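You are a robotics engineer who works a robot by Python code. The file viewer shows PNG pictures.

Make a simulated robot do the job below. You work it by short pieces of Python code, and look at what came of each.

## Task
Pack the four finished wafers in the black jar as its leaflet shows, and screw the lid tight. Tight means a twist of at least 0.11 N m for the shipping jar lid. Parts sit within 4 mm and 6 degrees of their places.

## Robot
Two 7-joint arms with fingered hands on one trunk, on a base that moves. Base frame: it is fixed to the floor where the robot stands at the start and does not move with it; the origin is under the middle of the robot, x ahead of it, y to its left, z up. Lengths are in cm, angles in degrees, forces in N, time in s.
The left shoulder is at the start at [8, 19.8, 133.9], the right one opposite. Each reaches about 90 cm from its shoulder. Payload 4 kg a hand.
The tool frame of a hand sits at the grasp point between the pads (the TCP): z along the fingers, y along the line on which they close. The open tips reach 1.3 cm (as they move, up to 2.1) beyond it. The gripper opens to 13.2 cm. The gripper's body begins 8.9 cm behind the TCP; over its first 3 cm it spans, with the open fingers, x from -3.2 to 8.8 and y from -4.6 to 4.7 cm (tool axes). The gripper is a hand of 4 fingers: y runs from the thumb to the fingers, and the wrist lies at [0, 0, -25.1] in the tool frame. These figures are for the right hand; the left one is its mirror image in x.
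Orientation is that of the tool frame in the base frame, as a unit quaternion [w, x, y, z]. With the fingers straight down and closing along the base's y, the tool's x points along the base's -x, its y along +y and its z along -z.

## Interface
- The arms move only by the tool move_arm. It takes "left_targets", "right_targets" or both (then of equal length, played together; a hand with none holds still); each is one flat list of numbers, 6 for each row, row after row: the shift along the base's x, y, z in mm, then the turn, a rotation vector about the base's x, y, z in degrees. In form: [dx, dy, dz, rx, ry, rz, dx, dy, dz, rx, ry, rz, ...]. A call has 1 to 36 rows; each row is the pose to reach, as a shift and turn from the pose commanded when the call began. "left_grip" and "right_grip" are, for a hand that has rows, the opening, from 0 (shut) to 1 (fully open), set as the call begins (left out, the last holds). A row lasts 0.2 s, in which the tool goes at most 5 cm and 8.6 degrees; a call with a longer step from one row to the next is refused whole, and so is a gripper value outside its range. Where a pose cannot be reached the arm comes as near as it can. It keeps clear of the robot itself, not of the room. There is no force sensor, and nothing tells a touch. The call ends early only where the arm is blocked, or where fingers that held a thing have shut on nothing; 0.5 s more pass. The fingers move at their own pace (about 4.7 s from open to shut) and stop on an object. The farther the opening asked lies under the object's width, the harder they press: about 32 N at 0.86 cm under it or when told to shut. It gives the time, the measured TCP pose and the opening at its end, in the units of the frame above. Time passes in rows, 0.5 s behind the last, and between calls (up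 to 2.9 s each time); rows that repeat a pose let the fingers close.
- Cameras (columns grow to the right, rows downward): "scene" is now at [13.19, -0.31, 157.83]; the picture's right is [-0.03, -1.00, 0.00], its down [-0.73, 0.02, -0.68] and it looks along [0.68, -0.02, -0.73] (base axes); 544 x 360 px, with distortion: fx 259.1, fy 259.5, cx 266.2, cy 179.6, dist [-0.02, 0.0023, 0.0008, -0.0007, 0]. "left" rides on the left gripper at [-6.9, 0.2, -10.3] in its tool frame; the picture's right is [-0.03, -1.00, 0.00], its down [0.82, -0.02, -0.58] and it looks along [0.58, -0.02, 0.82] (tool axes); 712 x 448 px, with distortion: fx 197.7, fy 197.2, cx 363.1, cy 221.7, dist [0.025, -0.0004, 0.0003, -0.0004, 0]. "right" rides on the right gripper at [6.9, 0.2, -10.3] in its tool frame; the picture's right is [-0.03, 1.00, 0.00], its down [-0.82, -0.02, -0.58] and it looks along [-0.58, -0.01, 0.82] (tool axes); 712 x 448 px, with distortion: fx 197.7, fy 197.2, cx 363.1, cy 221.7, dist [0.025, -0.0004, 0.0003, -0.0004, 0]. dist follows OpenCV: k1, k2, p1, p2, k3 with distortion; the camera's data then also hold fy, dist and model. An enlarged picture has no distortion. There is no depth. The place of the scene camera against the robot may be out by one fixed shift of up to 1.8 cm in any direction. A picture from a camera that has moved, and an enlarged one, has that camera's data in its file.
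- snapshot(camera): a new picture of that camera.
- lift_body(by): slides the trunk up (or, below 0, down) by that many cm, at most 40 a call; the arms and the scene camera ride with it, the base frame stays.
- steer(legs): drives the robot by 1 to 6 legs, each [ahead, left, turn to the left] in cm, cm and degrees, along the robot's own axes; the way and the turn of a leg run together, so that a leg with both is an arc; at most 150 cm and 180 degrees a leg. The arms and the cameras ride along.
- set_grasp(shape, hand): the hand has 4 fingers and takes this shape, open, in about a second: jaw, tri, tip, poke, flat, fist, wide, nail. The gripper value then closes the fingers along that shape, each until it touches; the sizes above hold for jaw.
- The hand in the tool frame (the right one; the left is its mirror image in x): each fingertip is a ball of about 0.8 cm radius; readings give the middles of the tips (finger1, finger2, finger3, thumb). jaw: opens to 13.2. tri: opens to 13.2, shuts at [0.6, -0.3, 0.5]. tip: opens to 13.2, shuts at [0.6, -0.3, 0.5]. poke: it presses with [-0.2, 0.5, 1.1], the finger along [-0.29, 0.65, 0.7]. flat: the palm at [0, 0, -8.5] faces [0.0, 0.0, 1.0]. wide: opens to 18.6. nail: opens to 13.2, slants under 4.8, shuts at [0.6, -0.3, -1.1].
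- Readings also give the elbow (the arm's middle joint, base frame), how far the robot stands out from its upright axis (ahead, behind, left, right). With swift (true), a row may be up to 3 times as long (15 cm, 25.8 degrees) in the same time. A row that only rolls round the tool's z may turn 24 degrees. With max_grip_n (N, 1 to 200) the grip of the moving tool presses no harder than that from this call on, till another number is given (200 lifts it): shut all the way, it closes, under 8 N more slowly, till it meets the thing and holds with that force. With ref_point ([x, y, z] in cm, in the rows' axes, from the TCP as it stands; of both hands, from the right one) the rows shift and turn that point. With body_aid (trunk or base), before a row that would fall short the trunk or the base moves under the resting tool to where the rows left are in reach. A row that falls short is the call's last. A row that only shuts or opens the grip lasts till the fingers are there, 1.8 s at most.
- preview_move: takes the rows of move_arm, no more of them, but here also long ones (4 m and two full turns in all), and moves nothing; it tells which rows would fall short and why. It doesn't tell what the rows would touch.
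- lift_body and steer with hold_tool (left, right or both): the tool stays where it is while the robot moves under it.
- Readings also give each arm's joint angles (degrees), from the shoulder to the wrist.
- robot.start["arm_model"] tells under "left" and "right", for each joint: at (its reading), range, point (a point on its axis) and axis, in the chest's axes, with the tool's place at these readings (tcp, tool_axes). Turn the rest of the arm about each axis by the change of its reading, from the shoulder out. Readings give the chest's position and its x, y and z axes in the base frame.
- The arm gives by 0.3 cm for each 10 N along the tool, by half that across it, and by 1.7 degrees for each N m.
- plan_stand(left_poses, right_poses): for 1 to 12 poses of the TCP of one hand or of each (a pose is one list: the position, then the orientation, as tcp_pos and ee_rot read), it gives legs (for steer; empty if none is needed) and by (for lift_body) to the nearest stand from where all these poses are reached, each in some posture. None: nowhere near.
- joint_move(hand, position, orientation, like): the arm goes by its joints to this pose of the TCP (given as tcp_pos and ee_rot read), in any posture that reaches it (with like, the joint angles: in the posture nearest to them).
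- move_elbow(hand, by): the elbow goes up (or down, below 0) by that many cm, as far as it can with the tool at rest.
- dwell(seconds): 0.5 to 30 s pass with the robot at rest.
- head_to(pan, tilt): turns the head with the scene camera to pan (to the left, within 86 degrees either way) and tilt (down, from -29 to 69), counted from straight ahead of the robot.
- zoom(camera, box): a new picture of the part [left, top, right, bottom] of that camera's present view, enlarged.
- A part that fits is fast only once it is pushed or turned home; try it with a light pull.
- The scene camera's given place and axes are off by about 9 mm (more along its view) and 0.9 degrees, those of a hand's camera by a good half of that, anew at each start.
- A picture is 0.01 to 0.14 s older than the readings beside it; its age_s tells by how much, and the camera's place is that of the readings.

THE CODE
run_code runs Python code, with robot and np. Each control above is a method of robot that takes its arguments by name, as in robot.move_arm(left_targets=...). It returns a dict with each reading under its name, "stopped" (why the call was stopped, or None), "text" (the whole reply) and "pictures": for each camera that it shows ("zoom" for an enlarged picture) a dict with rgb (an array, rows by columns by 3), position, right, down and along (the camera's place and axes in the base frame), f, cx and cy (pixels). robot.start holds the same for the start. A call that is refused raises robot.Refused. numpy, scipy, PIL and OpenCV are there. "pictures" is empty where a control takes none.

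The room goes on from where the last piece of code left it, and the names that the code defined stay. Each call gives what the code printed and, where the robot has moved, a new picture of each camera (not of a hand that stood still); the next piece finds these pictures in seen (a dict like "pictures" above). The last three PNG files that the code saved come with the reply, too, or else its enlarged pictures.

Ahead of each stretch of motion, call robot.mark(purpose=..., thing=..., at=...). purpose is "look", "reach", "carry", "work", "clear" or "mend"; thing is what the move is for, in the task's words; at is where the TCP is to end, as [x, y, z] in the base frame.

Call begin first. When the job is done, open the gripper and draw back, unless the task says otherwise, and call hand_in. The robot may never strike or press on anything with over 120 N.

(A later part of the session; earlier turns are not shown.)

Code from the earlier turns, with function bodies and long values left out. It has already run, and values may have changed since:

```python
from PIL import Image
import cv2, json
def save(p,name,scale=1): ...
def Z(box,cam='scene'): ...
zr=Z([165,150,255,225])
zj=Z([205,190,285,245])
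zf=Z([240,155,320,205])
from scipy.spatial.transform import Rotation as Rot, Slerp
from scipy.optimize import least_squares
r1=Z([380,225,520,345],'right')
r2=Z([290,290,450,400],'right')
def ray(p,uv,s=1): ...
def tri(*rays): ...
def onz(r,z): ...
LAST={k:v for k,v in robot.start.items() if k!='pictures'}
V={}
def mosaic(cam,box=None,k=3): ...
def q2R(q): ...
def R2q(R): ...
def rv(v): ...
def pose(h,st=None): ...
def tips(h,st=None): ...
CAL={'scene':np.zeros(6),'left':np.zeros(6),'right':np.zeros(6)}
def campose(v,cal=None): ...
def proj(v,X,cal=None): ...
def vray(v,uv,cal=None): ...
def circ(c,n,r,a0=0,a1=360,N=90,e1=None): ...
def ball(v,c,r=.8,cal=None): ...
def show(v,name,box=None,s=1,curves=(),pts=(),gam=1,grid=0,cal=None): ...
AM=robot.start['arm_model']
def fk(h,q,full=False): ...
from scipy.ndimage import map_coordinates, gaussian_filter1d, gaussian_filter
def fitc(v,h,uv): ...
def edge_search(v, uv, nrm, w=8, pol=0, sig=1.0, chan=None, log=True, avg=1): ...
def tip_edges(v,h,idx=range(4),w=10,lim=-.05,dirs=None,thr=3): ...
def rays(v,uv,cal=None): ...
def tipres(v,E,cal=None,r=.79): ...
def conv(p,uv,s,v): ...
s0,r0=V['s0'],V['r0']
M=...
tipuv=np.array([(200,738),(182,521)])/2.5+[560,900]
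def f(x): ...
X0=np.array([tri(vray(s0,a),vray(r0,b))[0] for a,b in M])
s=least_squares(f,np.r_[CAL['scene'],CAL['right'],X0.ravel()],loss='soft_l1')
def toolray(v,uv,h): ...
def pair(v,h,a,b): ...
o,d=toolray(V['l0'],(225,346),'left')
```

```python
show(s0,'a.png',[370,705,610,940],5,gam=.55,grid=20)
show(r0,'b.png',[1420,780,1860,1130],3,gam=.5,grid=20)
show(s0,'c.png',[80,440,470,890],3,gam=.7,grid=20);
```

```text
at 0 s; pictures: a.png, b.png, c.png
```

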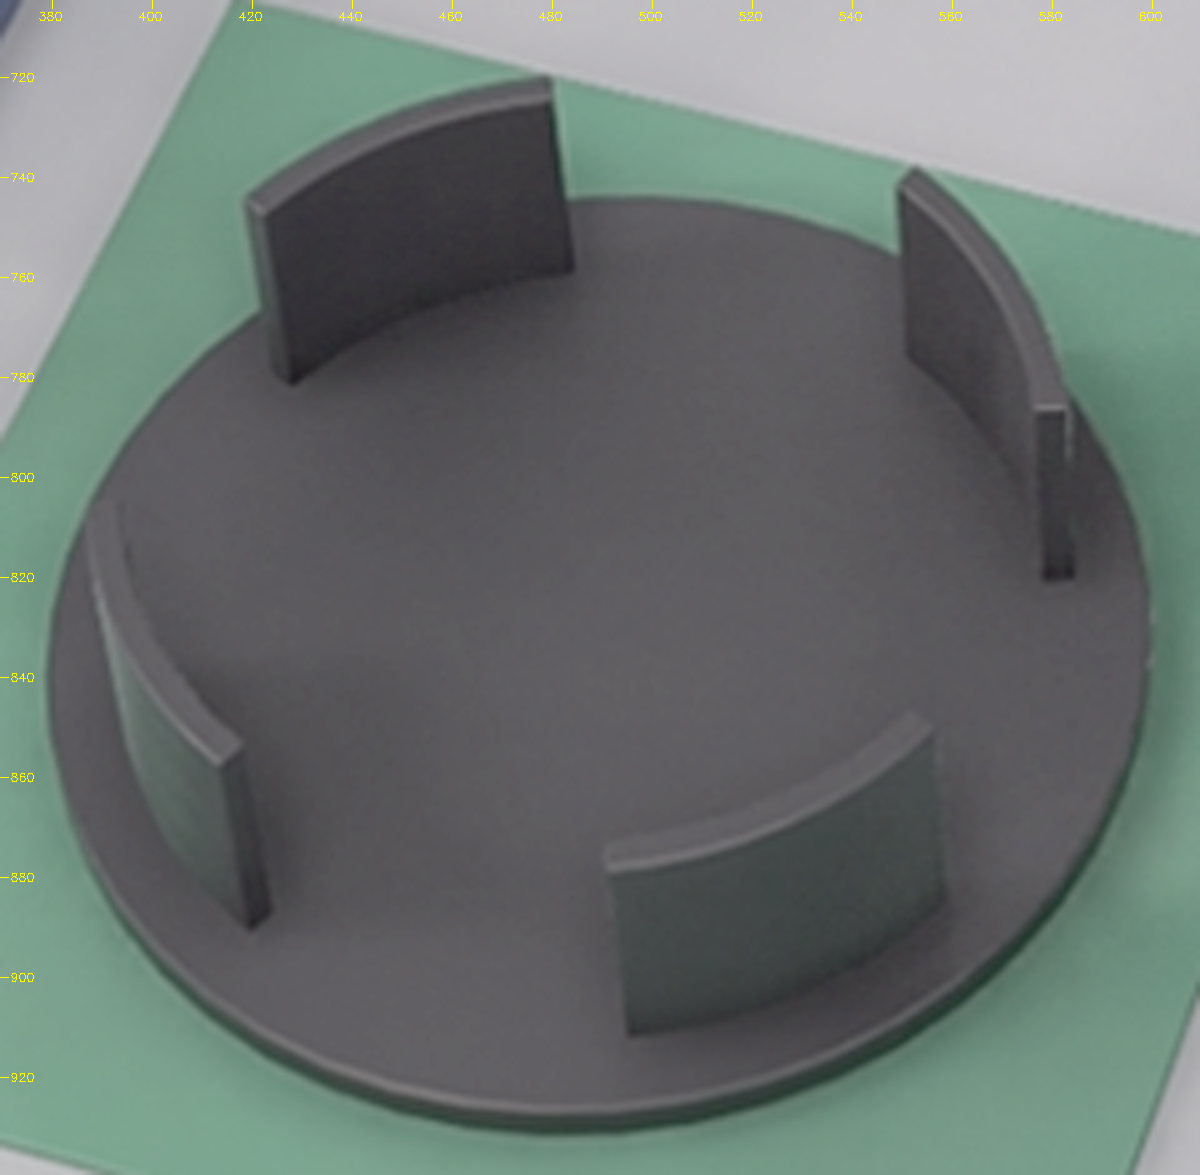

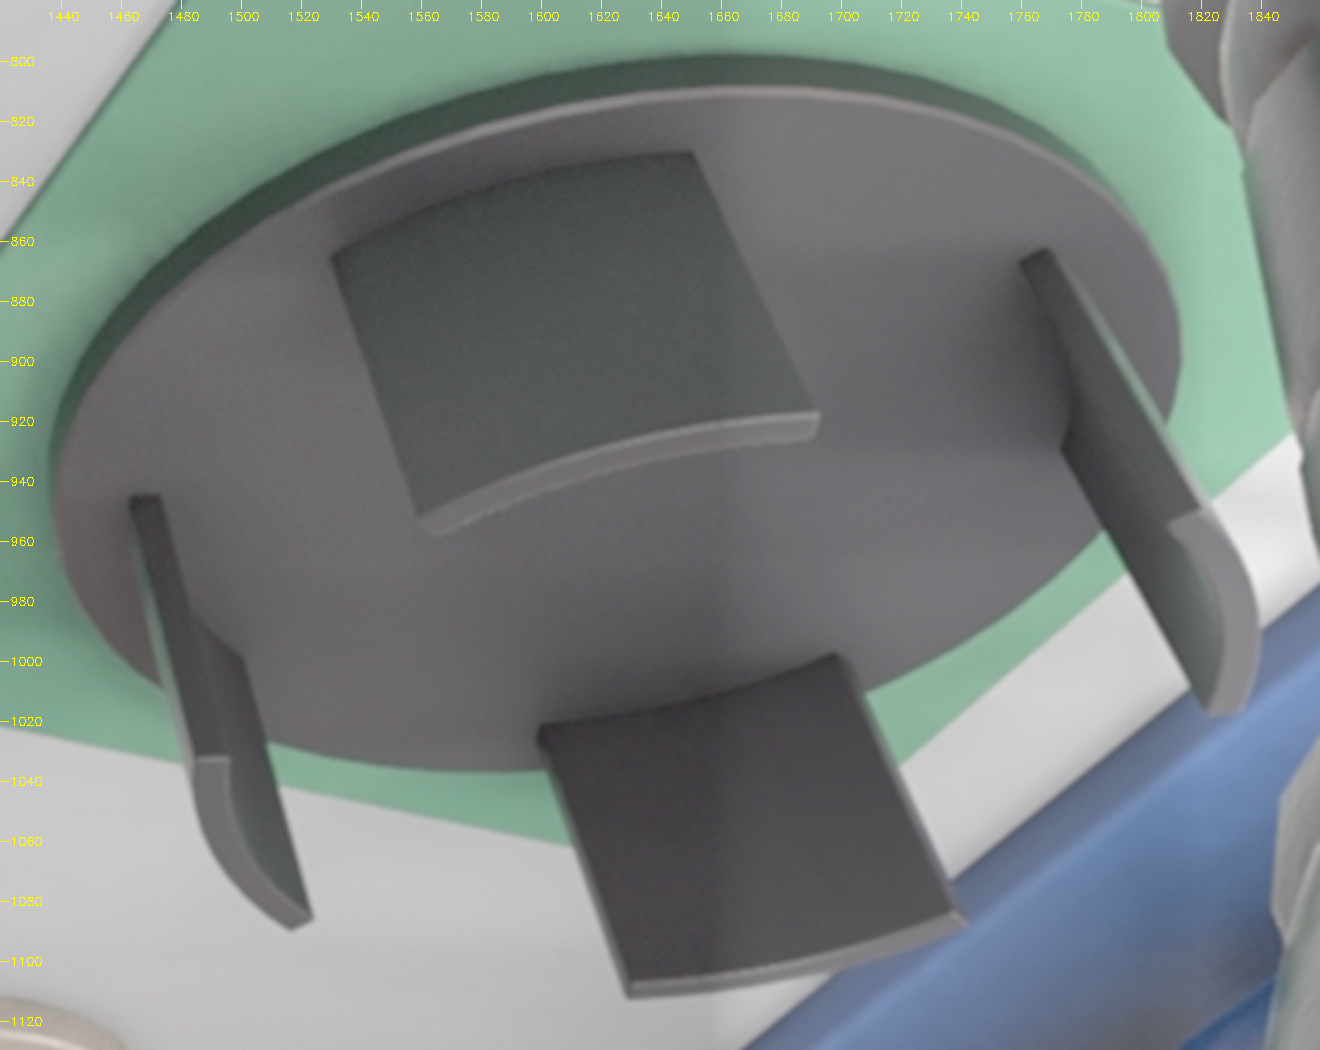

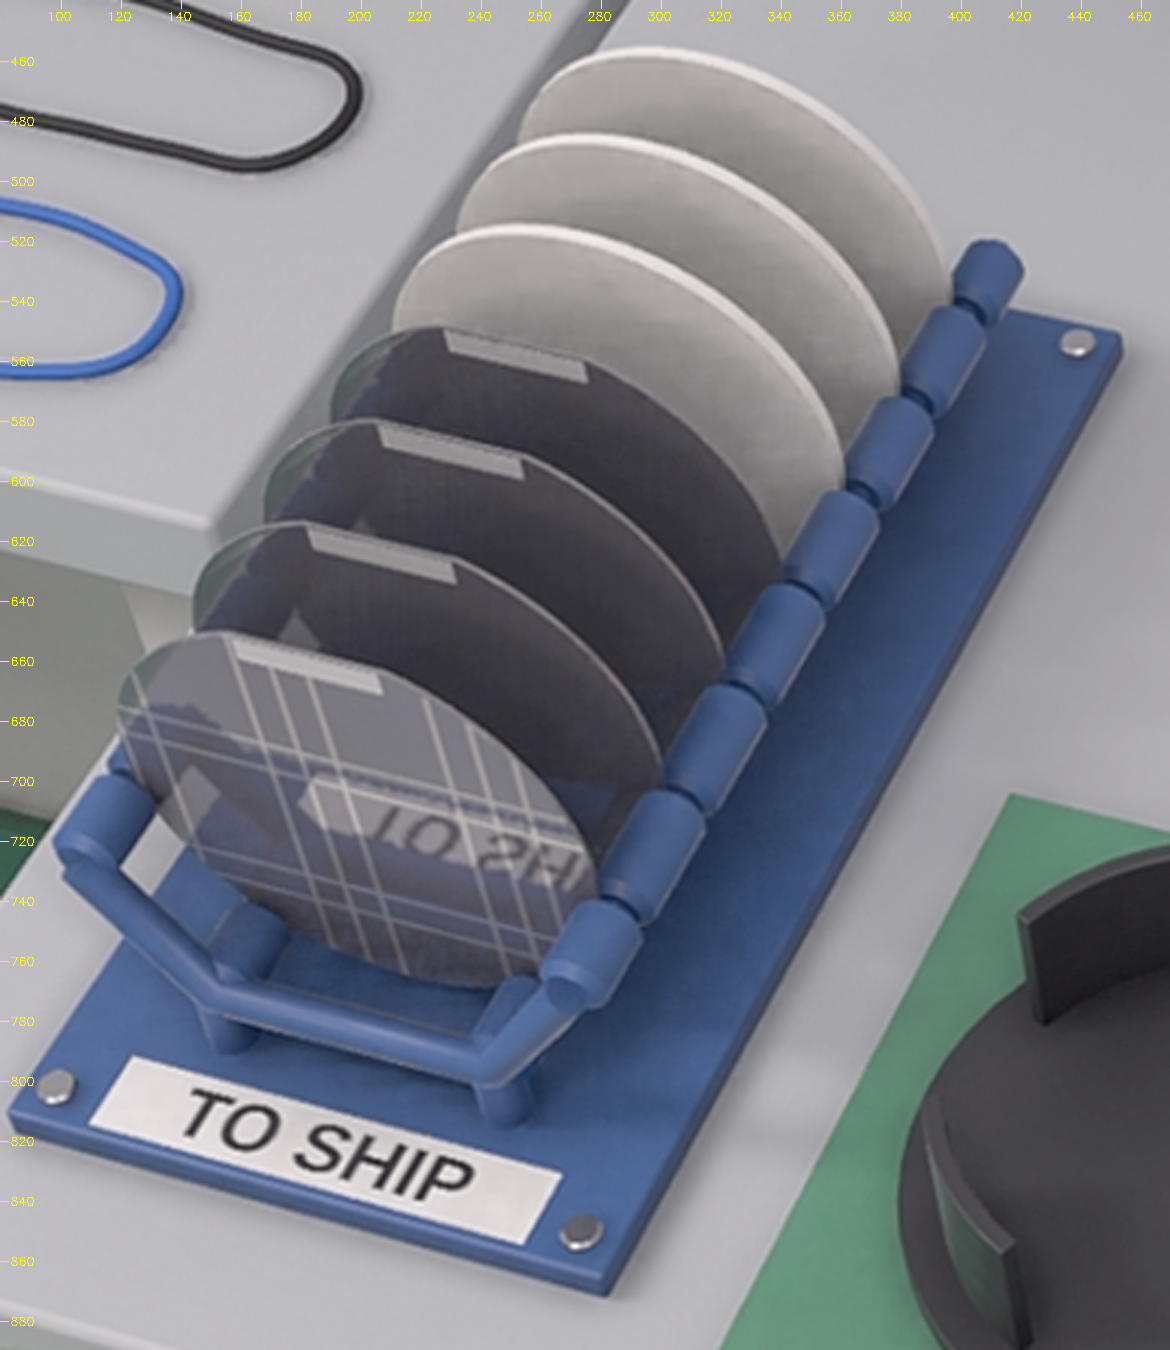

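```python
PM=dict(Cx=62.,Cy=3.8,zt=84.9,th=-21.,hm=7.7,ju=0,jv=0,jy=0,Rb=6.2,hb=.45,ri=5.15,ro=5.45,hw=3.9,al=20.,
 f1u=16.,f1v=0,f2u=16.,f2v=-14.4,rf=4.8,hf=6.,tf=1.,dv=16.,dh=6.7,rd=5.,rs=5.,lu=9.,lv=-35.,rl=6.,hl=4.3,**{'d%d'%i:-2+2.7*i for i in range(7)})
def TW(X,m=None):
    m=m or PM;return np.asarray(X,float)@rv([0,0,m['th']]).T+[m['Cx'],m['Cy'],m['zt']]
def WT(X,m=None):
    m=m or PM;return (np.asarray(X,float)-[m['Cx'],m['Cy'],m['zt']])@rv([0,0,m['th']])
def jc(k,sg,io,tb):
    def g(m):
        a=np.radians(45+90*k+sg*m['al']+m['jy']);r=m['r'+io];return np.array([m['ju']+r*np.cos(a),m['jv']+r*np.sin(a),m['hw'] if tb=='t' else m['hb']])
    return g
def px(uv,s,o): return (np.array(uv,float)+.5)/s-.5+o
PO=[]  # (view, fn, uv, sigma)
def addjar(n,s,o,D,sig=1.):
    for key,uv in D.items(): PO.append((n,jc(int(key[0]),1 if key[1]=='+' else -1,key[2],key[3]),px(uv,s,o),sig))
addjar('s0',5,[370,705],{'0+ot':(247,198),'0+it':(263,214),'0+ib':(290,386),'0-ot':(550,76),'0-it':(551,97),'0-ib':(574,272),'3+ot':(917,166),'3+it':(898,183),'3+ib':(906,354),'3-it':(1036,407),'3-ot':(1068,406),'3-ib':(1043,579),'3-ob':(1075,578),'2+it':(915,710),'2+ot':(934,728),'2+ob':(945,900),'2-it':(603,848),'2-ot':(606,869),'2-ob':(627,1035),'1+it':(244,746),'1+ot':(221,765),'1+ib':(272,911),'1+ob':(250,930),'1-it':(117,500),'1-ot':(86,501)},.7)
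addjar('r0',3,[1420,780],{'2+ob':(331,258),'2+ot':(417,518),'2+it':(438,536),'2-ob':(693,151),'2-ot':(821,413),'2-it':(811,438),'3-ob':(129,496),'3-ib':(160,494),'3-ot':(194,760),'3-it':(229,757),'3+ib':(244,657),'3+it':(314,917),'3+ot':(291,931),'0-ib':(540,724),'0-it':(628,983),'0-ot':(628,998),'0+ib':(836,653),'0+it':(952,910),'0+ot':(969,923),'1+ob':(1046,247),'1+ib':(1019,261),'1+ot':(1203,508),'1+it':(1169,525),'1-ib':(1061,447),'1-it':(1207,715),'1-ot':(1241,713)})
UP=np.array([0,0,1.]);EX=np.array([1.,0,0]);EY=np.array([0,1.,0])
def seg(a,b,t0=.05,t1=.95,N=12): t=np.linspace(t0,t1,N)[:,None];return np.array(a,float)*(1-t)+np.array(b,float)*t
def matedge(k,t0=.05,t1=.95):
    c=[(1,-1),(1,1),(-1,1),(-1,-1),(1,-1)]  # 0 far,1 left,2 front,3 right
    return lambda m:seg([c[k][0]*m['hm'],c[k][1]*m['hm'],.05],[c[k+1][0]*m['hm'],c[k+1][1]*m['hm'],.05],t0,t1)
def foam(i,top,a0,a1): return lambda m:circ([m['f%du'%i],m['f%dv'%i],m['hf']-(0 if top else m['tf'])],UP,m['rf'],a0,a1,20)
def base(top,a0,a1): return lambda m:circ([m['ju'],m['jv'],m['hb'] if top else .05],UP,m['Rb'],a0,a1,max(4,int(abs(a1-a0)/8)))
def lid(top,a0,a1): return lambda m:circ([m['lu'],m['lv'],m['hl'] if top else 0],UP,m['rl'],a0,a1,20)
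TH=[.1]*4+[.2]*3
def disc(i,side,a0,a1): # angle 0 = top, + toward -v (right)
    return lambda m:circ([m['d%d'%i]+side*TH[i]/2,m['dv'],m['dh']],EX,m['rd'] if i<4 else m['rs'],a0,a1,max(4,int(abs(a1-a0)/7)),UP)
CO=[]  # dict(view, fn, chan/pol)
GRN=[-1,1,0];PNK=[1,-1,0]
def addc(n,fn,pol=0,chan=None,sig=1.): CO.append(dict(v=n,fn=fn,pol=pol,chan=chan,sig=sig))
for k in(1,2,3): addc('s0',matedge(k))
addc('s0',matedge(0,.03,.35))
addc('s0',base(0,130,270));addc('s0',base(1,-5,15));addc('s0',base(1,70,100))
addc('s0',foam(1,1,-55,95));addc('s0',foam(1,0,125,275));addc('s0',foam(2,1,-50,85))
addc('s0',lid(1,-45,60));addc('s0',lid(0,150,235))
for i in(5,6): addc('s0',disc(i,1,-50,-20));addc('s0',disc(i,1,50,70))
addc('s0',disc(6,1,-20,50));addc('s0',disc(4,1,-50,70));addc('s0',disc(3,1,22,80));addc('s0',disc(3,1,-50,-22));addc('s0',disc(2,1,-55,-35));addc('s0',disc(1,1,-55,-35));addc('s0',disc(0,1,-55,-35));addc('s0',disc(0,1,22,75));addc('s0',disc(0,-1,160,195))
addc('r0',matedge(3));addc('r0',matedge(2,.45,.95));addc('r0',matedge(0,.05,.3));addc('r0',base(0,150,300));addc('r0',base(1,-5,15));addc('r0',base(1,75,100))
addc('r0',foam(1,1,-40,100));addc('r0',foam(1,0,140,280));addc('r0',foam(2,1,-55,85));addc('r0',foam(2,0,120,265));addc('r0',lid(0,75,115));addc('r0',lid(1,10,55))
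def assoc(w,views=None,thr=2.5):
    for c in CO:
        if views and c['v'] not in views: continue
        v=V[c['v']];uv=proj(v,TW(c['fn'](PM)));tg=np.gradient(uv,axis=0);n=np.c_[tg[:,1],-tg[:,0]];n/=np.linalg.norm(n,axis=1)[:,None]
        e,m=edge_search(v,uv,n,w,c['pol'],chan=c['chan']);c['e'],c['n'],c['ok']=e,n,m>thr
FP={}  # free points: name -> {view:uv}
FX={}
TIPUV={'s0':[('right',0,tipuv[0]),('right',1,tipuv[1])]}
PRI={}
def solve(free=None,cams=('scene','left','right'),adj=(),verbose=True):
    keys=list(PM) if free is None else list(free);fp=list(FP)
    for k in fp:
        if k not in FX: FX[k]=tri(*[vray(V[n],uv) for n,uv in FP[k].items()])[0]
    x0=np.r_[[PM[k] for k in keys],np.concatenate([CAL[c] for c in cams]+[V[n].get('adj',np.zeros(6)) for n in adj]+[FX[k] for k in fp]+[np.zeros(0)])]
    def put(x):
        PM.update(dict(zip(keys,map(float,x[:len(keys)]))));i=len(keys)
        for c in cams: CAL[c]=x[i:i+6].copy();i+=6
        for n in adj: V[n]['adj']=x[i:i+6].copy();i+=6
        for k in fp: FX[k]=x[i:i+3].copy();i+=3
    def res(x,parts=False):
        put(x);out={};Rw=rv([0,0,PM['th']]);Cw=np.array([PM['Cx'],PM['Cy'],PM['zt']]);cp={}
        def pj(n,X):
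            if n not in cp: cp[n]=campose(V[n])
            o,R=cp[n];v=V[n];Y=(np.atleast_2d(X)-o)@R;return np.c_[v['cx']+v['f']*Y[:,0]/Y[:,2],v['cy']+v['f']*Y[:,1]/Y[:,2]]
        A=lambda k,r:out.setdefault(k,[]).append(np.ravel(r))
        for n,fn,uv,sg in PO: A(n+' pts',(pj(n,fn(PM)@Rw.T+Cw)[0]-uv)/sg)
        for c in CO:
            if 'e' in c: A(c['v']+' edges',(np.sum((pj(c['v'],c['fn'](PM)@Rw.T+Cw)-c['e'])*c['n'],1))[c['ok']]/c['sig'])
        for k in fp:
            for n,uv in FP[k].items(): A(n+' free',(pj(n,FX[k])[0]-uv)/1.)
        for n,v in V.items():
            if 'tipE' in v: A(n+' tips',tipres(v,v['tipE'],None,.8)/.06)
        for n,L in TIPUV.items():
            for h,i,uv in L: A(n+' tipuv',(pj(n,tips(h,V[n]['state'])[i])[0]-uv)/3)
        for c in cams: A('prior',CAL[c]/([1.2,1.2,2,.9,.9,.9] if c=='scene' else [.6,.6,1.5,.5,.5,.5]))
        for n in adj: A('adj',V[n]['adj']/V[n].get('adjs',[.04,.04,.04,.07,.07,.07]))
        for k,(a,b) in PRI.items(): A('pri',(PM[k]-a)/b)
        A('reg',(x[:len(keys)]-x0[:len(keys)])/20)
        if parts: return {k:np.concatenate(a) for k,a in out.items()}
        return np.concatenate([np.concatenate(a) for a in out.values()])
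    s=least_squares(res,x0,loss='soft_l1',x_scale='jac',max_nfev=25);pr=res(s.x,True)
    if verbose:
        print({k:(len(a),round(float(np.sqrt(np.mean(a**2))),2)) for k,a in pr.items() if len(a)});print({k:round(v,2) for k,v in PM.items()});print(CAL)
    return s
def overlay(n,name,box=None,s=1,gam=.7):
    cs=[c for c in CO if c['v']==n]
    show(V[n],name,box,s,[TW(c['fn'](PM)) for c in cs],np.vstack([c['e'][c['ok']] for c in cs if 'e' in c]+[np.zeros((0,2))]),gam=gam)
for uv,(a,b) in(((417,704),(1,1)),((661,765),(1,-1)),((307,915),(-1,1)),((577,992),(-1,-1))): PO.append(('s0',lambda m,a=a,b=b:np.array([a*m['hm'],b*m['hm'],.05]),np.array(uv,float),1.5))
PO.append(('r0',lambda m:np.array([-m['hm'],-m['hm'],.05]),M[0][1],2));PO.append(('r0',lambda m:np.array([m['hm'],-m['hm'],.05]),M[1][1],2))
FP['screwBR']={'s0':px((1077,343),3,[80,440]),'r0':M[2][1]}
solve(['Cx','Cy','zt','th','hm','ju','jv','jy','ri','ro','hw','hb','al'])
for nm,a,b in(('f1',conv(zf,(305,289),2,s0),conv(r2,(763,405),1.5,r0)),('f2',conv(zf,(838,405),2,s0),conv(r2,(322,335),1.5,r0))):
    X=WT(tri(vray(s0,a),vray(r0,b))[0]);print(nm,X);PM[nm+'u'],PM[nm+'v'],PM['hf']=X
for nm,uv in(('scrFL',(56,1086)),('scrFR',(581,1231)),('scrBR',(1077,343))): print(nm,WT(onz(vray(s0,px(uv,3,[80,440])),PM['zt']+.7)))
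print('lid',WT(onz(vray(s0,(1168,823)),PM['zt']+4.3)))
def onplane(r,p,n): o,d=r;return o+d*((p-o)@n)/(d@n)
def Tray(v,uv): o,d=vray(v,uv);return WT(o),d@rv([0,0,PM['th']])
for uv in[(304,651),(380,541),(449,436),(513,344)]: print(onplane(Tray(s0,px(uv,3,[80,440])),np.array([0,16.4,0]),EY))
```

```text
{'s0 pts': (58, 0.48), 'r0 pts': (56, 0.47), 's0 free': (2, 0.18), 'r0 free': (2, 0.13), 'r0 tips': (65, 0.65), 'l0 tips': (70, 0.45), 's0 tipuv': (4, 0.42), 'prior': (18, 1.03), 'reg': (13, 0.02)}
{'Cx': 62.47, 'Cy': 4.12, 'zt': 84.92, 'th': -20.98, 'hm': 7.99, 'ju': -0.0, 'jv': 0.02, 'jy': -0.05, 'Rb': 6.2, 'hb': 0.8, 'ri': 5.19, 'ro': 5.54, 'hw': 4.14, 'al': 20.76, 'f1u': 16.0, 'f1v': 0, 'f2u': 16.0, 'f2v': -14.4, 'rf': 4.8, 'hf': 6.0, 'tf': 1.0, 'dv': 16.0, 'dh': 6.7, 'rd': 5.0, 'rs': 5.0, 'lu': 9.0, 'lv': -35.0, 'rl': 6.0, 'hl': 4.3, 'd0': -2.0, 'd1': 0.7, 'd2': 3.4, 'd3': 6.1, 'd4': 8.8, 'd5': 11.5, 'd6': 14.2}
{'scene': array([ 0.422,  0.52 , -3.12 ,  0.193,  0.375,  1.438]), 'left': array([-0.876,  0.382, -0.555,  0.53 ,  1.135,  0.194]), 'right': array([-0.103,  0.505,  2.358, -0.579, -0.082,  0.023])}
f1 [17.358 -0.054  5.368]
f2 [ 17.552 -15.018   5.251]
scrFL [-4.967 22.904  0.7  ]
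scrFR [-4.966 11.449  0.7  ]
scrBR [20.257 11.412  0.7  ]
lid [  9.353 -36.674   4.3  ]
[-1.701 16.4   12.37 ]
[ 1.168 16.4   12.319]
[ 3.931 16.4   12.369]
[ 6.555 16.4   12.311]
at 0 s; pictures: none, as the robot has not moved
```

```python
PM['dv']=17.17
tops=[onplane(Tray(s0,px(uv,3,[80,440])),np.array([0,PM['dv'],0]),EY) for uv in[(304,651),(380,541),(449,436),(513,344)]];print(tops)
PM['dh']=tops[0][2]-4.73
for i in range(7): PM['d%d'%i]=tops[0][0]+2.8*i
PM.update(lu=9.4,lv=-36.7,Rb=6.45,rl=6.3,rf=4.9)
assoc(9);solve(verbose=False);assoc(5);solve(verbose=False);assoc(3);solve()
overlay('s0','a.png',[80,430,1330,1010],1.3);overlay('r0','b.png',[500,650,1950,1400],1.1)
```

```text
[array([-0.823, 17.17 , 11.15 ]), array([ 2.103, 17.17 , 11.097]), array([ 4.919, 17.17 , 11.148]), array([ 7.595, 17.17 , 11.089])]
{'s0 pts': (58, 0.56), 'r0 pts': (56, 0.56), 's0 edges': (252, 0.35), 'r0 edges': (165, 0.39), 's0 free': (2, 0.3), 'r0 free': (2, 0.21), 'r0 tips': (65, 0.65), 'l0 tips': (70, 0.45), 's0 tipuv': (4, 0.56), 'prior': (18, 1.05), 'reg': (36, 0.0)}
{'Cx': 62.53, 'Cy': 4.16, 'zt': 84.96, 'th': -20.94, 'hm': 8.08, 'ju': 0.07, 'jv': 0.06, 'jy': -0.05, 'Rb': 6.39, 'hb': 0.67, 'ri': 5.22, 'ro': 5.57, 'hw': 4.05, 'al': 20.75, 'f1u': 17.69, 'f1v': 0.04, 'f2u': 17.69, 'f2v': -15.06, 'rf': 4.95, 'hf': 5.41, 'tf': 0.97, 'dv': 16.99, 'dh': 6.8, 'rd': 4.99, 'rs': 5.05, 'lu': 10.09, 'lv': -36.98, 'rl': 6.33, 'hl': 3.62, 'd0': -1.09, 'd1': 1.72, 'd2': 4.53, 'd3': 7.23, 'd4': 10.2, 'd5': 13.0, 'd6': 15.51}
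{'scene': array([ 0.371,  0.259, -3.512,  0.119,  0.394,  1.361]), 'left': array([-0.876,  0.382, -0.555,  0.53 ,  1.135,  0.194]), 'right': array([-0.095,  0.491,  2.357, -0.642, -0.11 ,  0.018])}
at 0 s; pictures: a.png, b.png
```

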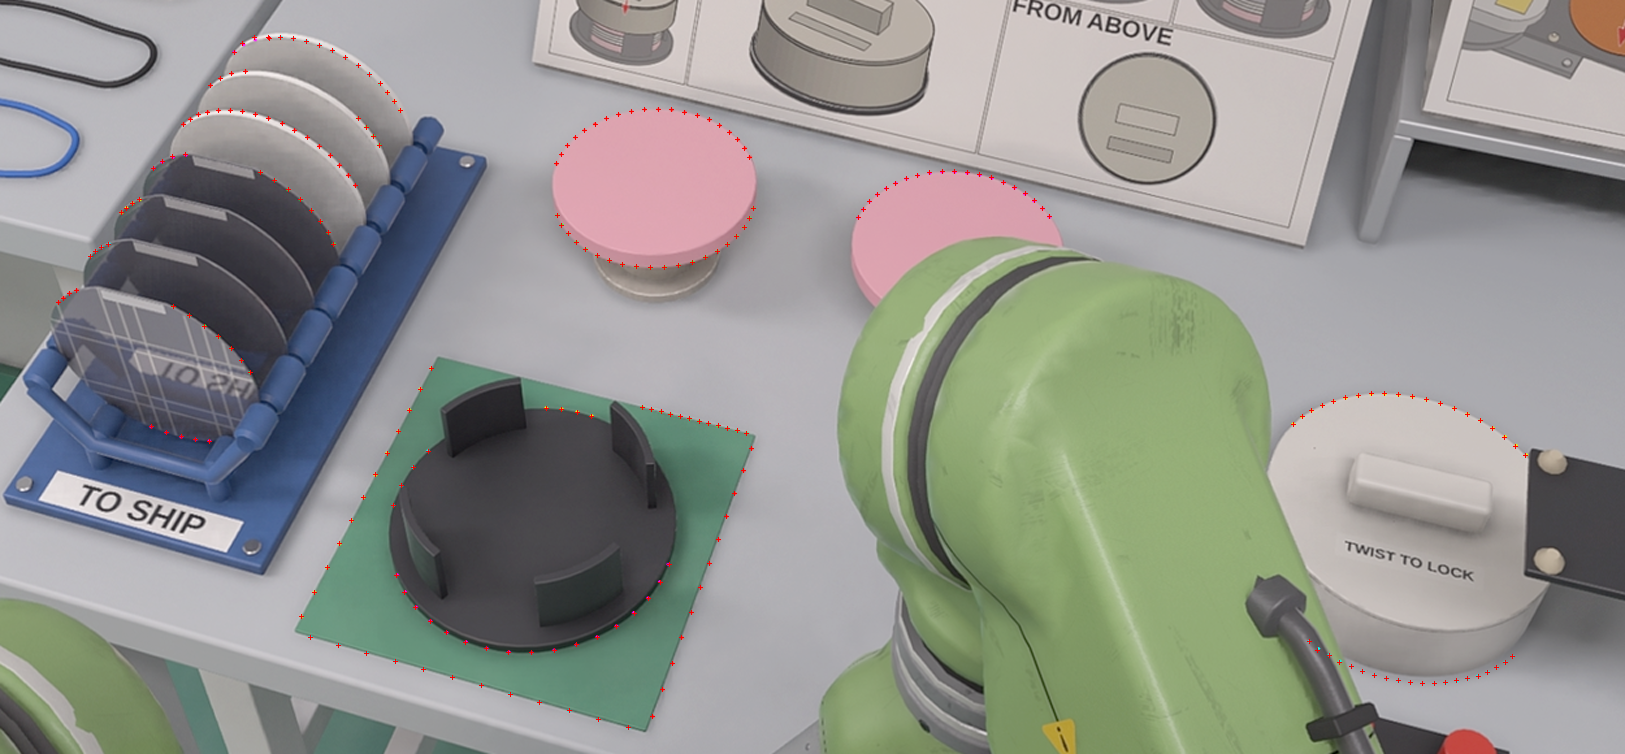

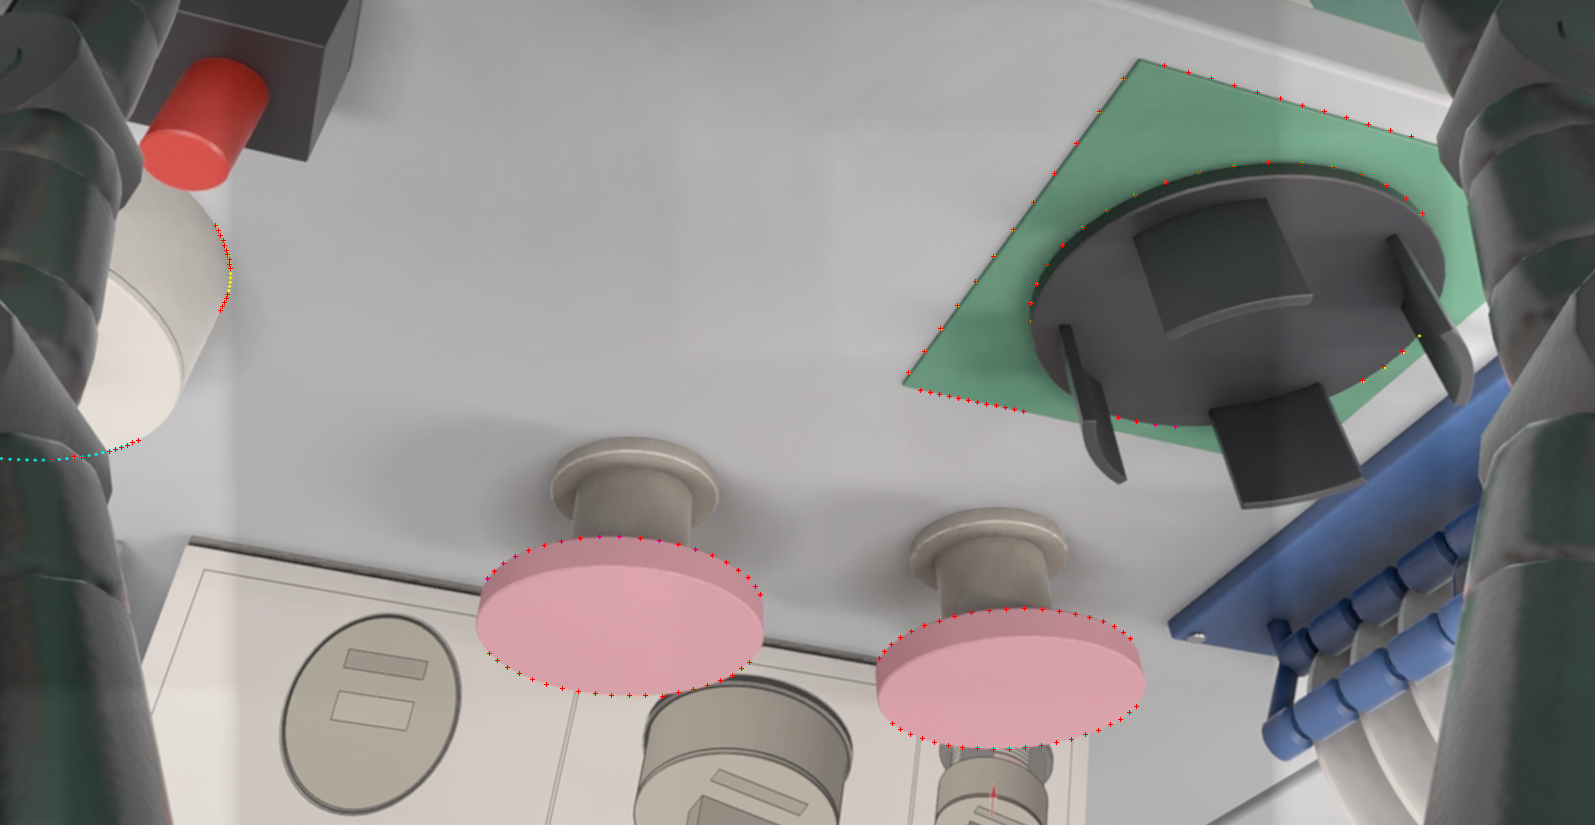

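```python
def Rw(): return rv([0,0,PM['th']])
def ik(h,p,R,q0,it=60):
    q=np.array(q0,float);lo,hi=np.array(AM[h]['range']).T
    for _ in range(it):
        pp,RR,pts,ax=fk(h,q,True);e=np.r_[p-pp,Rot.from_matrix(R@RR.T).as_rotvec()*25]
        if np.linalg.norm(e)<.02: break
        J=np.r_[np.cross(ax,pp-pts).T,ax.T*25];fr=np.ones(7)
        for _ in range(3):
            Jf=J*fr;dq=np.degrees(Jf.T@np.linalg.solve(Jf@Jf.T+.5*np.eye(6),e))
            bad=((q<=lo)&(dq<0))|((q>=hi)&(dq>0))
            if not bad.any(): break
            fr[bad]=0
        q=np.clip(q+dq*min(1,15/max(1e-9,np.abs(dq).max())),lo,hi)
    return q,np.linalg.norm(e)
DOWN=np.diag([-1.,1,-1])
def ori(yaw,pitch): return rv([0,0,yaw])@rv([0,-pitch,0])@DOWN   # table frame; pitch>0: fingers swing toward +u (before yaw)
GP={'left':np.array([1.8,0,.5]),'right':np.array([-1.8,0,.5])}  # midpoint of the pair away from the camera
def tcp_for(h,g,R): return np.array(g,float)-R@GP[h]
def test(h,base,keys,q0,ch=133.9,pr=True):
    q=np.array(q0,float);Rb=rv([0,0,base[2]]);p0,R0=fk(h,q)
    for nm,p,R in keys:
        p1=Rb.T@(TW(p)-[base[0],base[1],ch]);R1=Rb.T@Rw()@R;w=Rot.from_matrix(R1@R0.T).as_rotvec(degrees=True);em=0
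        for t in np.linspace(0,1,13)[1:]:
            q,e=ik(h,p0+(p1-p0)*t,rv(w*t)@R0,q);em=max(em,e)
        p0,R0=p1,R1;_,_,pts,ax=fk(h,q,True)
        print('  ',nm,q.round(0),'err %.2f max %.2f'%(e,em),'bend %.0f'%np.degrees(np.arccos(ax[4]@ax[6])),'wrist',pts[5].round(0),'elb',pts[3].round(0))
def K(h,nm,g,yaw,pitch): R=ori(yaw,pitch);return nm,tcp_for(h,g,R),R
KL=[K('left','pre',[-5,17,10],0,75),K('left','w1',[-1,17,7.5],0,75),K('left','up',[-1,17,19],0,75),K('left','over',[0,-.7,9],-90,-10),K('left','place',[0,-.7,1.7],-90,-4),K('left','out',[0,-.7,9],-90,0),K('left','pre s',[8,17,16],0,45),K('left','s3',[15.8,17,7.5],0,45),K('left','s over',[.7,0,9],0,-20),K('left','s place',[.7,0,2],0,-8)]
KR=[K('right','f1',[17.7,-.5,5.2],90,0),K('right','jar',[0,-.5,1.5],90,0),K('right','f2',[17.7,-15.5,5.2],90,0),K('right','lid',[10,-37,5],-90,0),K('right','lid up',[5,-25,12],-90,0),K('right','jar',[0,0,6],-90,0)]
for b in[(16,0,0),(18,0,0),(18,3,-10)]:
    print(b);test('left',b,KL,LAST['left_joint angles']);test('right',b,KR,LAST['right_joint angles'])
```

```text
(16, 0, 0)
   pre [ -4. -66.  57.  90. 164.   5. -80.] err 8.89 max 8.89 bend 4 wrist [ 23.  19. -32.] elb [ -6.  21. -24.]
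   w1 [ 24. -56.  70.  67.  91. -51.  16.] err 0.00 max 8.82 bend 44 wrist [ 29.  29. -33.] elb [  2.  17. -25.]
   up [ 24. -66.  80.  84.  78. -58.  40.] err 0.02 max 0.02 bend 50 wrist [ 29.  29. -22.] elb [  1.  17. -22.]
   over [ -31.  -18.   89.   32.   38. -132.   56.] err 0.00 max 0.01 bend 104 wrist [ 44.  -2. -15.] elb [ 18.  14. -18.]
   place [ -28.  -18.   78.   36.   36. -118.   46.] err 0.00 max 0.00 bend 96 wrist [ 45.   0. -22.] elb [ 18.  15. -21.]
   out [ -25.  -20.   91.   33.   47. -130.   52.] err 0.01 max 0.01 bend 104 wrist [ 46.   2. -14.] elb [ 18.  15. -18.]
   pre s [  5. -34.  91.  52.  43. -81.  86.] err 0.00 max 0.00 bend 68 wrist [ 44.  23. -14.] elb [ 14.  20. -20.]
   s3 [  1. -12.  71.  37.  36. -64.  81.] err 0.01 max 0.01 bend 55 wrist [ 52.  20. -22.] elb [ 21.  20. -22.]
   s over [ -22.   19.   69.    2.   56. -142.  146.] err 0.00 max 0.01 bend 110 wrist [ 57.   0. -16.] elb [ 29.  11. -13.]
   s place [ -22.    0.   69.   23.   44. -125.  135.] err 0.01 max 0.01 bend 100 wrist [ 52.   2. -22.] elb [ 24.  13. -19.]
   f1 [-16.  32.  36.  28. 141. 117.  -2.] err 0.00 max 0.00 bend 95 wrist [ 62.  -4. -18.] elb [ 33. -13. -17.]
   jar [-30.  -8.  58.  51. 135. 127.   6.] err 0.00 max 0.00 bend 102 wrist [ 46.   2. -22.] elb [ 19. -13. -25.]
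   f2 [ -2.   6.  58.  38. 135. 127. -23.] err 0.00 max 0.00 bend 102 wrist [ 57. -18. -18.] elb [ 26. -19. -21.]
   lid [ 19. -15.  50.  80. 115. 154. 117.] err 0.00 max 0.00 bend 115 wrist [ 43. -32. -18.] elb [ 16. -23. -28.]
   lid up [ -1. -31.  81.  69. 106. 164. 127.] err 0.00 max 0.02 bend 118 wrist [ 43. -19. -11.] elb [ 14. -20. -22.]
   jar [-33.  12.  31.  71. 118. 150. 172.] err 0.00 max 0.00 bend 114 wrist [ 47.   6. -17.] elb [ 23. -10. -26.]
(18, 0, 0)
   pre [ -5. -66.  50.  98. 164.   6. -81.] err 8.81 max 8.81 bend 5 wrist [ 21.  19. -32.] elb [ -9.  21. -24.]
   w1 [ 26. -58.  66.  73.  92. -54.  17.] err 0.00 max 8.75 bend 46 wrist [ 27.  29. -33.] elb [  0.  16. -25.]
   up [ 26. -66.  74.  91.  79. -62.  41.] err 0.02 max 0.02 bend 53 wrist [ 27.  29. -22.] elb [ -1.  16. -23.]
   over [ -33.  -24.   91.   36.   39. -133.   59.] err 0.00 max 0.00 bend 105 wrist [ 42.  -2. -15.] elb [ 16.  14. -19.]
   place [ -29.  -23.   80.   40.   37. -120.   48.] err 0.00 max 0.00 bend 97 wrist [ 43.   0. -22.] elb [ 16.  15. -22.]
   out [ -27.  -26.   93.   38.   48. -132.   54.] err 0.01 max 0.01 bend 104 wrist [ 44.   2. -14.] elb [ 16.  15. -18.]
   pre s [  6. -40.  91.  58.  43. -82.  87.] err 0.00 max 0.00 bend 69 wrist [ 42.  23. -14.] elb [ 13.  20. -21.]
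   s3 [  1. -17.  73.  42.  36. -66.  82.] err 0.01 max 0.01 bend 56 wrist [ 50.  20. -22.] elb [ 19.  20. -22.]
   s over [ -23.   12.   77.    2.   57. -143.  148.] err 0.00 max 0.00 bend 111 wrist [ 55.   0. -16.] elb [ 27.  12. -13.]
   s place [ -23.   -6.   75.   24.   44. -125.  136.] err 0.01 max 0.01 bend 100 wrist [ 50.   2. -22.] elb [ 22.  14. -19.]
   f1 [-16.  25.  42.  31. 139. 121.  -4.] err 0.00 max 0.00 bend 98 wrist [ 60.  -4. -18.] elb [ 31. -13. -19.]
   jar [-31. -12.  60.  55. 134. 129.   6.] err 0.00 max 0.00 bend 103 wrist [ 44.   2. -22.] elb [ 18. -14. -25.]
   f2 [ -2.  -0.  62.  41. 133. 129. -24.] err 0.00 max 0.00 bend 103 wrist [ 55. -18. -18.] elb [ 24. -19. -21.]
   lid [ 21. -19.  51.  83. 114. 155. 114.] err 0.00 max 0.00 bend 115 wrist [ 41. -32. -18.] elb [ 14. -22. -28.]
   lid up [ -1. -37.  83.  72. 106. 164. 127.] err 0.01 max 0.02 bend 118 wrist [ 41. -19. -11.] elb [ 12. -20. -22.]
   jar [-35.   7.  35.  72. 116. 153. 171.] err 0.00 max 0.00 bend 115 wrist [ 45.   6. -17.] elb [ 21. -11. -27.]
(18, 3, -10)
   pre [  1. -31. -26. 147. 164.  18. -87.] err 8.00 max 8.00 bend 16 wrist [ 18.  20. -30.] elb [-13.  19. -27.]
   w1 [  1. -23. -26. 137. 164.  14. -85.] err 7.50 max 7.98 bend 12 wrist [ 21.  20. -34.] elb [ -9.  19. -29.]
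   up [  1. -21. -26. 147. 164.  21. -87.] err 9.03 max 9.03 bend 18 wrist [ 23.  20. -28.] elb [ -8.  19. -30.]
   over [ -39.  -44.   95.   43.  126.  107. -172.] err 11.25 max 11.25 bend 88 wrist [ 34.  -2. -21.] elb [ 11.  17. -20.]
   place [ -34.  -37.   95.   25.  137.   96. -172.] err 8.65 max 11.00 bend 80 wrist [ 38.  -1. -26.] elb [ 13.  16. -19.]
   out [ -36.  -54.   95.   56.  136.  102. -172.] err 11.89 max 11.89 bend 84 wrist [ 33.   2. -20.] elb [  8.  20. -20.]
   pre s [  14.  -16.   40.  106.  164.  106. -142.] err 0.00 max 10.45 bend 87 wrist [ 38.  27. -14.] elb [ 13.  21. -30.]
   s3 [   7.   13.   -4.  110.  164.   91. -133.] err 1.26 max 1.26 bend 77 wrist [ 46.  25. -21.] elb [ 18.  21. -32.]
   s over [ -16.    2.   74.   22.  108.  164. -159.] err 0.00 max 0.00 bend 118 wrist [ 55.   7. -16.] elb [ 25.  15. -17.]
   s place [ -16.   -7.   54.   56.  123.  145. -142.] err 0.02 max 0.02 bend 111 wrist [ 50.   8. -22.] elb [ 20.  16. -25.]
   f1 [-24.  36.  32.  26. 142. 115.  -4.] err 0.00 max 0.00 bend 94 wrist [ 61.   3. -18.] elb [ 32.  -9. -16.]
   jar [-37.  -7.  58.  50. 135. 127.   3.] err 0.00 max 0.00 bend 102 wrist [ 43.   7. -22.] elb [ 19. -12. -24.]
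   f2 [ -9.  11.  55.  35. 136. 125. -24.] err 0.00 max 0.00 bend 101 wrist [ 58. -11. -18.] elb [ 27. -17. -20.]
   lid [ 11. -10.  48.  76. 117. 151. 117.] err 0.00 max 0.00 bend 114 wrist [ 47. -28. -18.] elb [ 18. -22. -27.]
   lid up [ -8. -27.  79.  66. 106. 164. 124.] err 0.01 max 0.02 bend 118 wrist [ 44. -15. -11.] elb [ 16. -19. -22.]
   jar [-40.  13.  30.  71. 118. 150. 169.] err 0.00 max 0.00 bend 114 wrist [ 44.  11. -17.] elb [ 22.  -8. -26.]
at 0 s; pictures: none, as the robot has not moved
```

```python
def upd(r):
    for k,v in r.items():
        if k not in('pictures','text'): LAST[k]=v
    return r
robot.mark(purpose='reach',thing='bottom foam pad',at=[54.5,-10.0,98.6])
r=upd(robot.steer(legs=[[17,0,0]]));print(r['text'])
V['s1']=mosaic('scene',[150,95,470,340],5)
V['r1']=mosaic('right',[60,60,680,420],4)
show(V['s1'],'a.png');show(V['r1'],'b.png',s=.65);
```

```text
time_s: 2.1
left_tcp_pos: [46.06, 12.9, 98.51]
left_ee_rot: [-0.001, -0.001, 1.0, -0.002]
left_gripper_width: 13.21
left_shape: jaw
left_fingertips: [[-1.78, 7.41, 0.49], [1.75, 7.38, 0.49], [1.87, -7.43, 0.45], [-1.8, -7.45, 0.49]]
left_joint angles: [-18.1, -66.4, 85.5, 99.1, 105.9, 163.8, -146.0]
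left_elbow: [18.46, 21.56, 112.44]
right_tcp_pos: [54.41, -9.98, 98.76]
right_ee_rot: [-0.001, -0.001, 1.0, 0.001]
right_gripper_width: 13.18
right_shape: jaw
right_fingertips: [[1.79, 7.4, 0.5], [-1.75, 7.4, 0.48], [-1.78, -7.4, 0.43], [1.78, -7.4, 0.44]]
right_joint angles: [-18.3, -45.4, 90.0, 73.5, 105.8, 163.9, 34.1]
right_elbow: [27.2, -18.94, 112.77]
trunk travel left (down, up): [-74.9, 9.1]
robot x, y, heading: [16.94, -0.15, 0.2]
stands out: [43.8, 27.5, 31.4, 30.5]
chest position: [17.06, 0.06, 133.9]
chest axes: [[1.0, 0.0019, -0.0025], [-0.0019, 1.0, -0.0001], [0.0025, 0.0001, 1.0]]
head pan, tilt: [-1.9, 46.8]
at 2 s; pictures: scene, right, left, a.png, b.png
```

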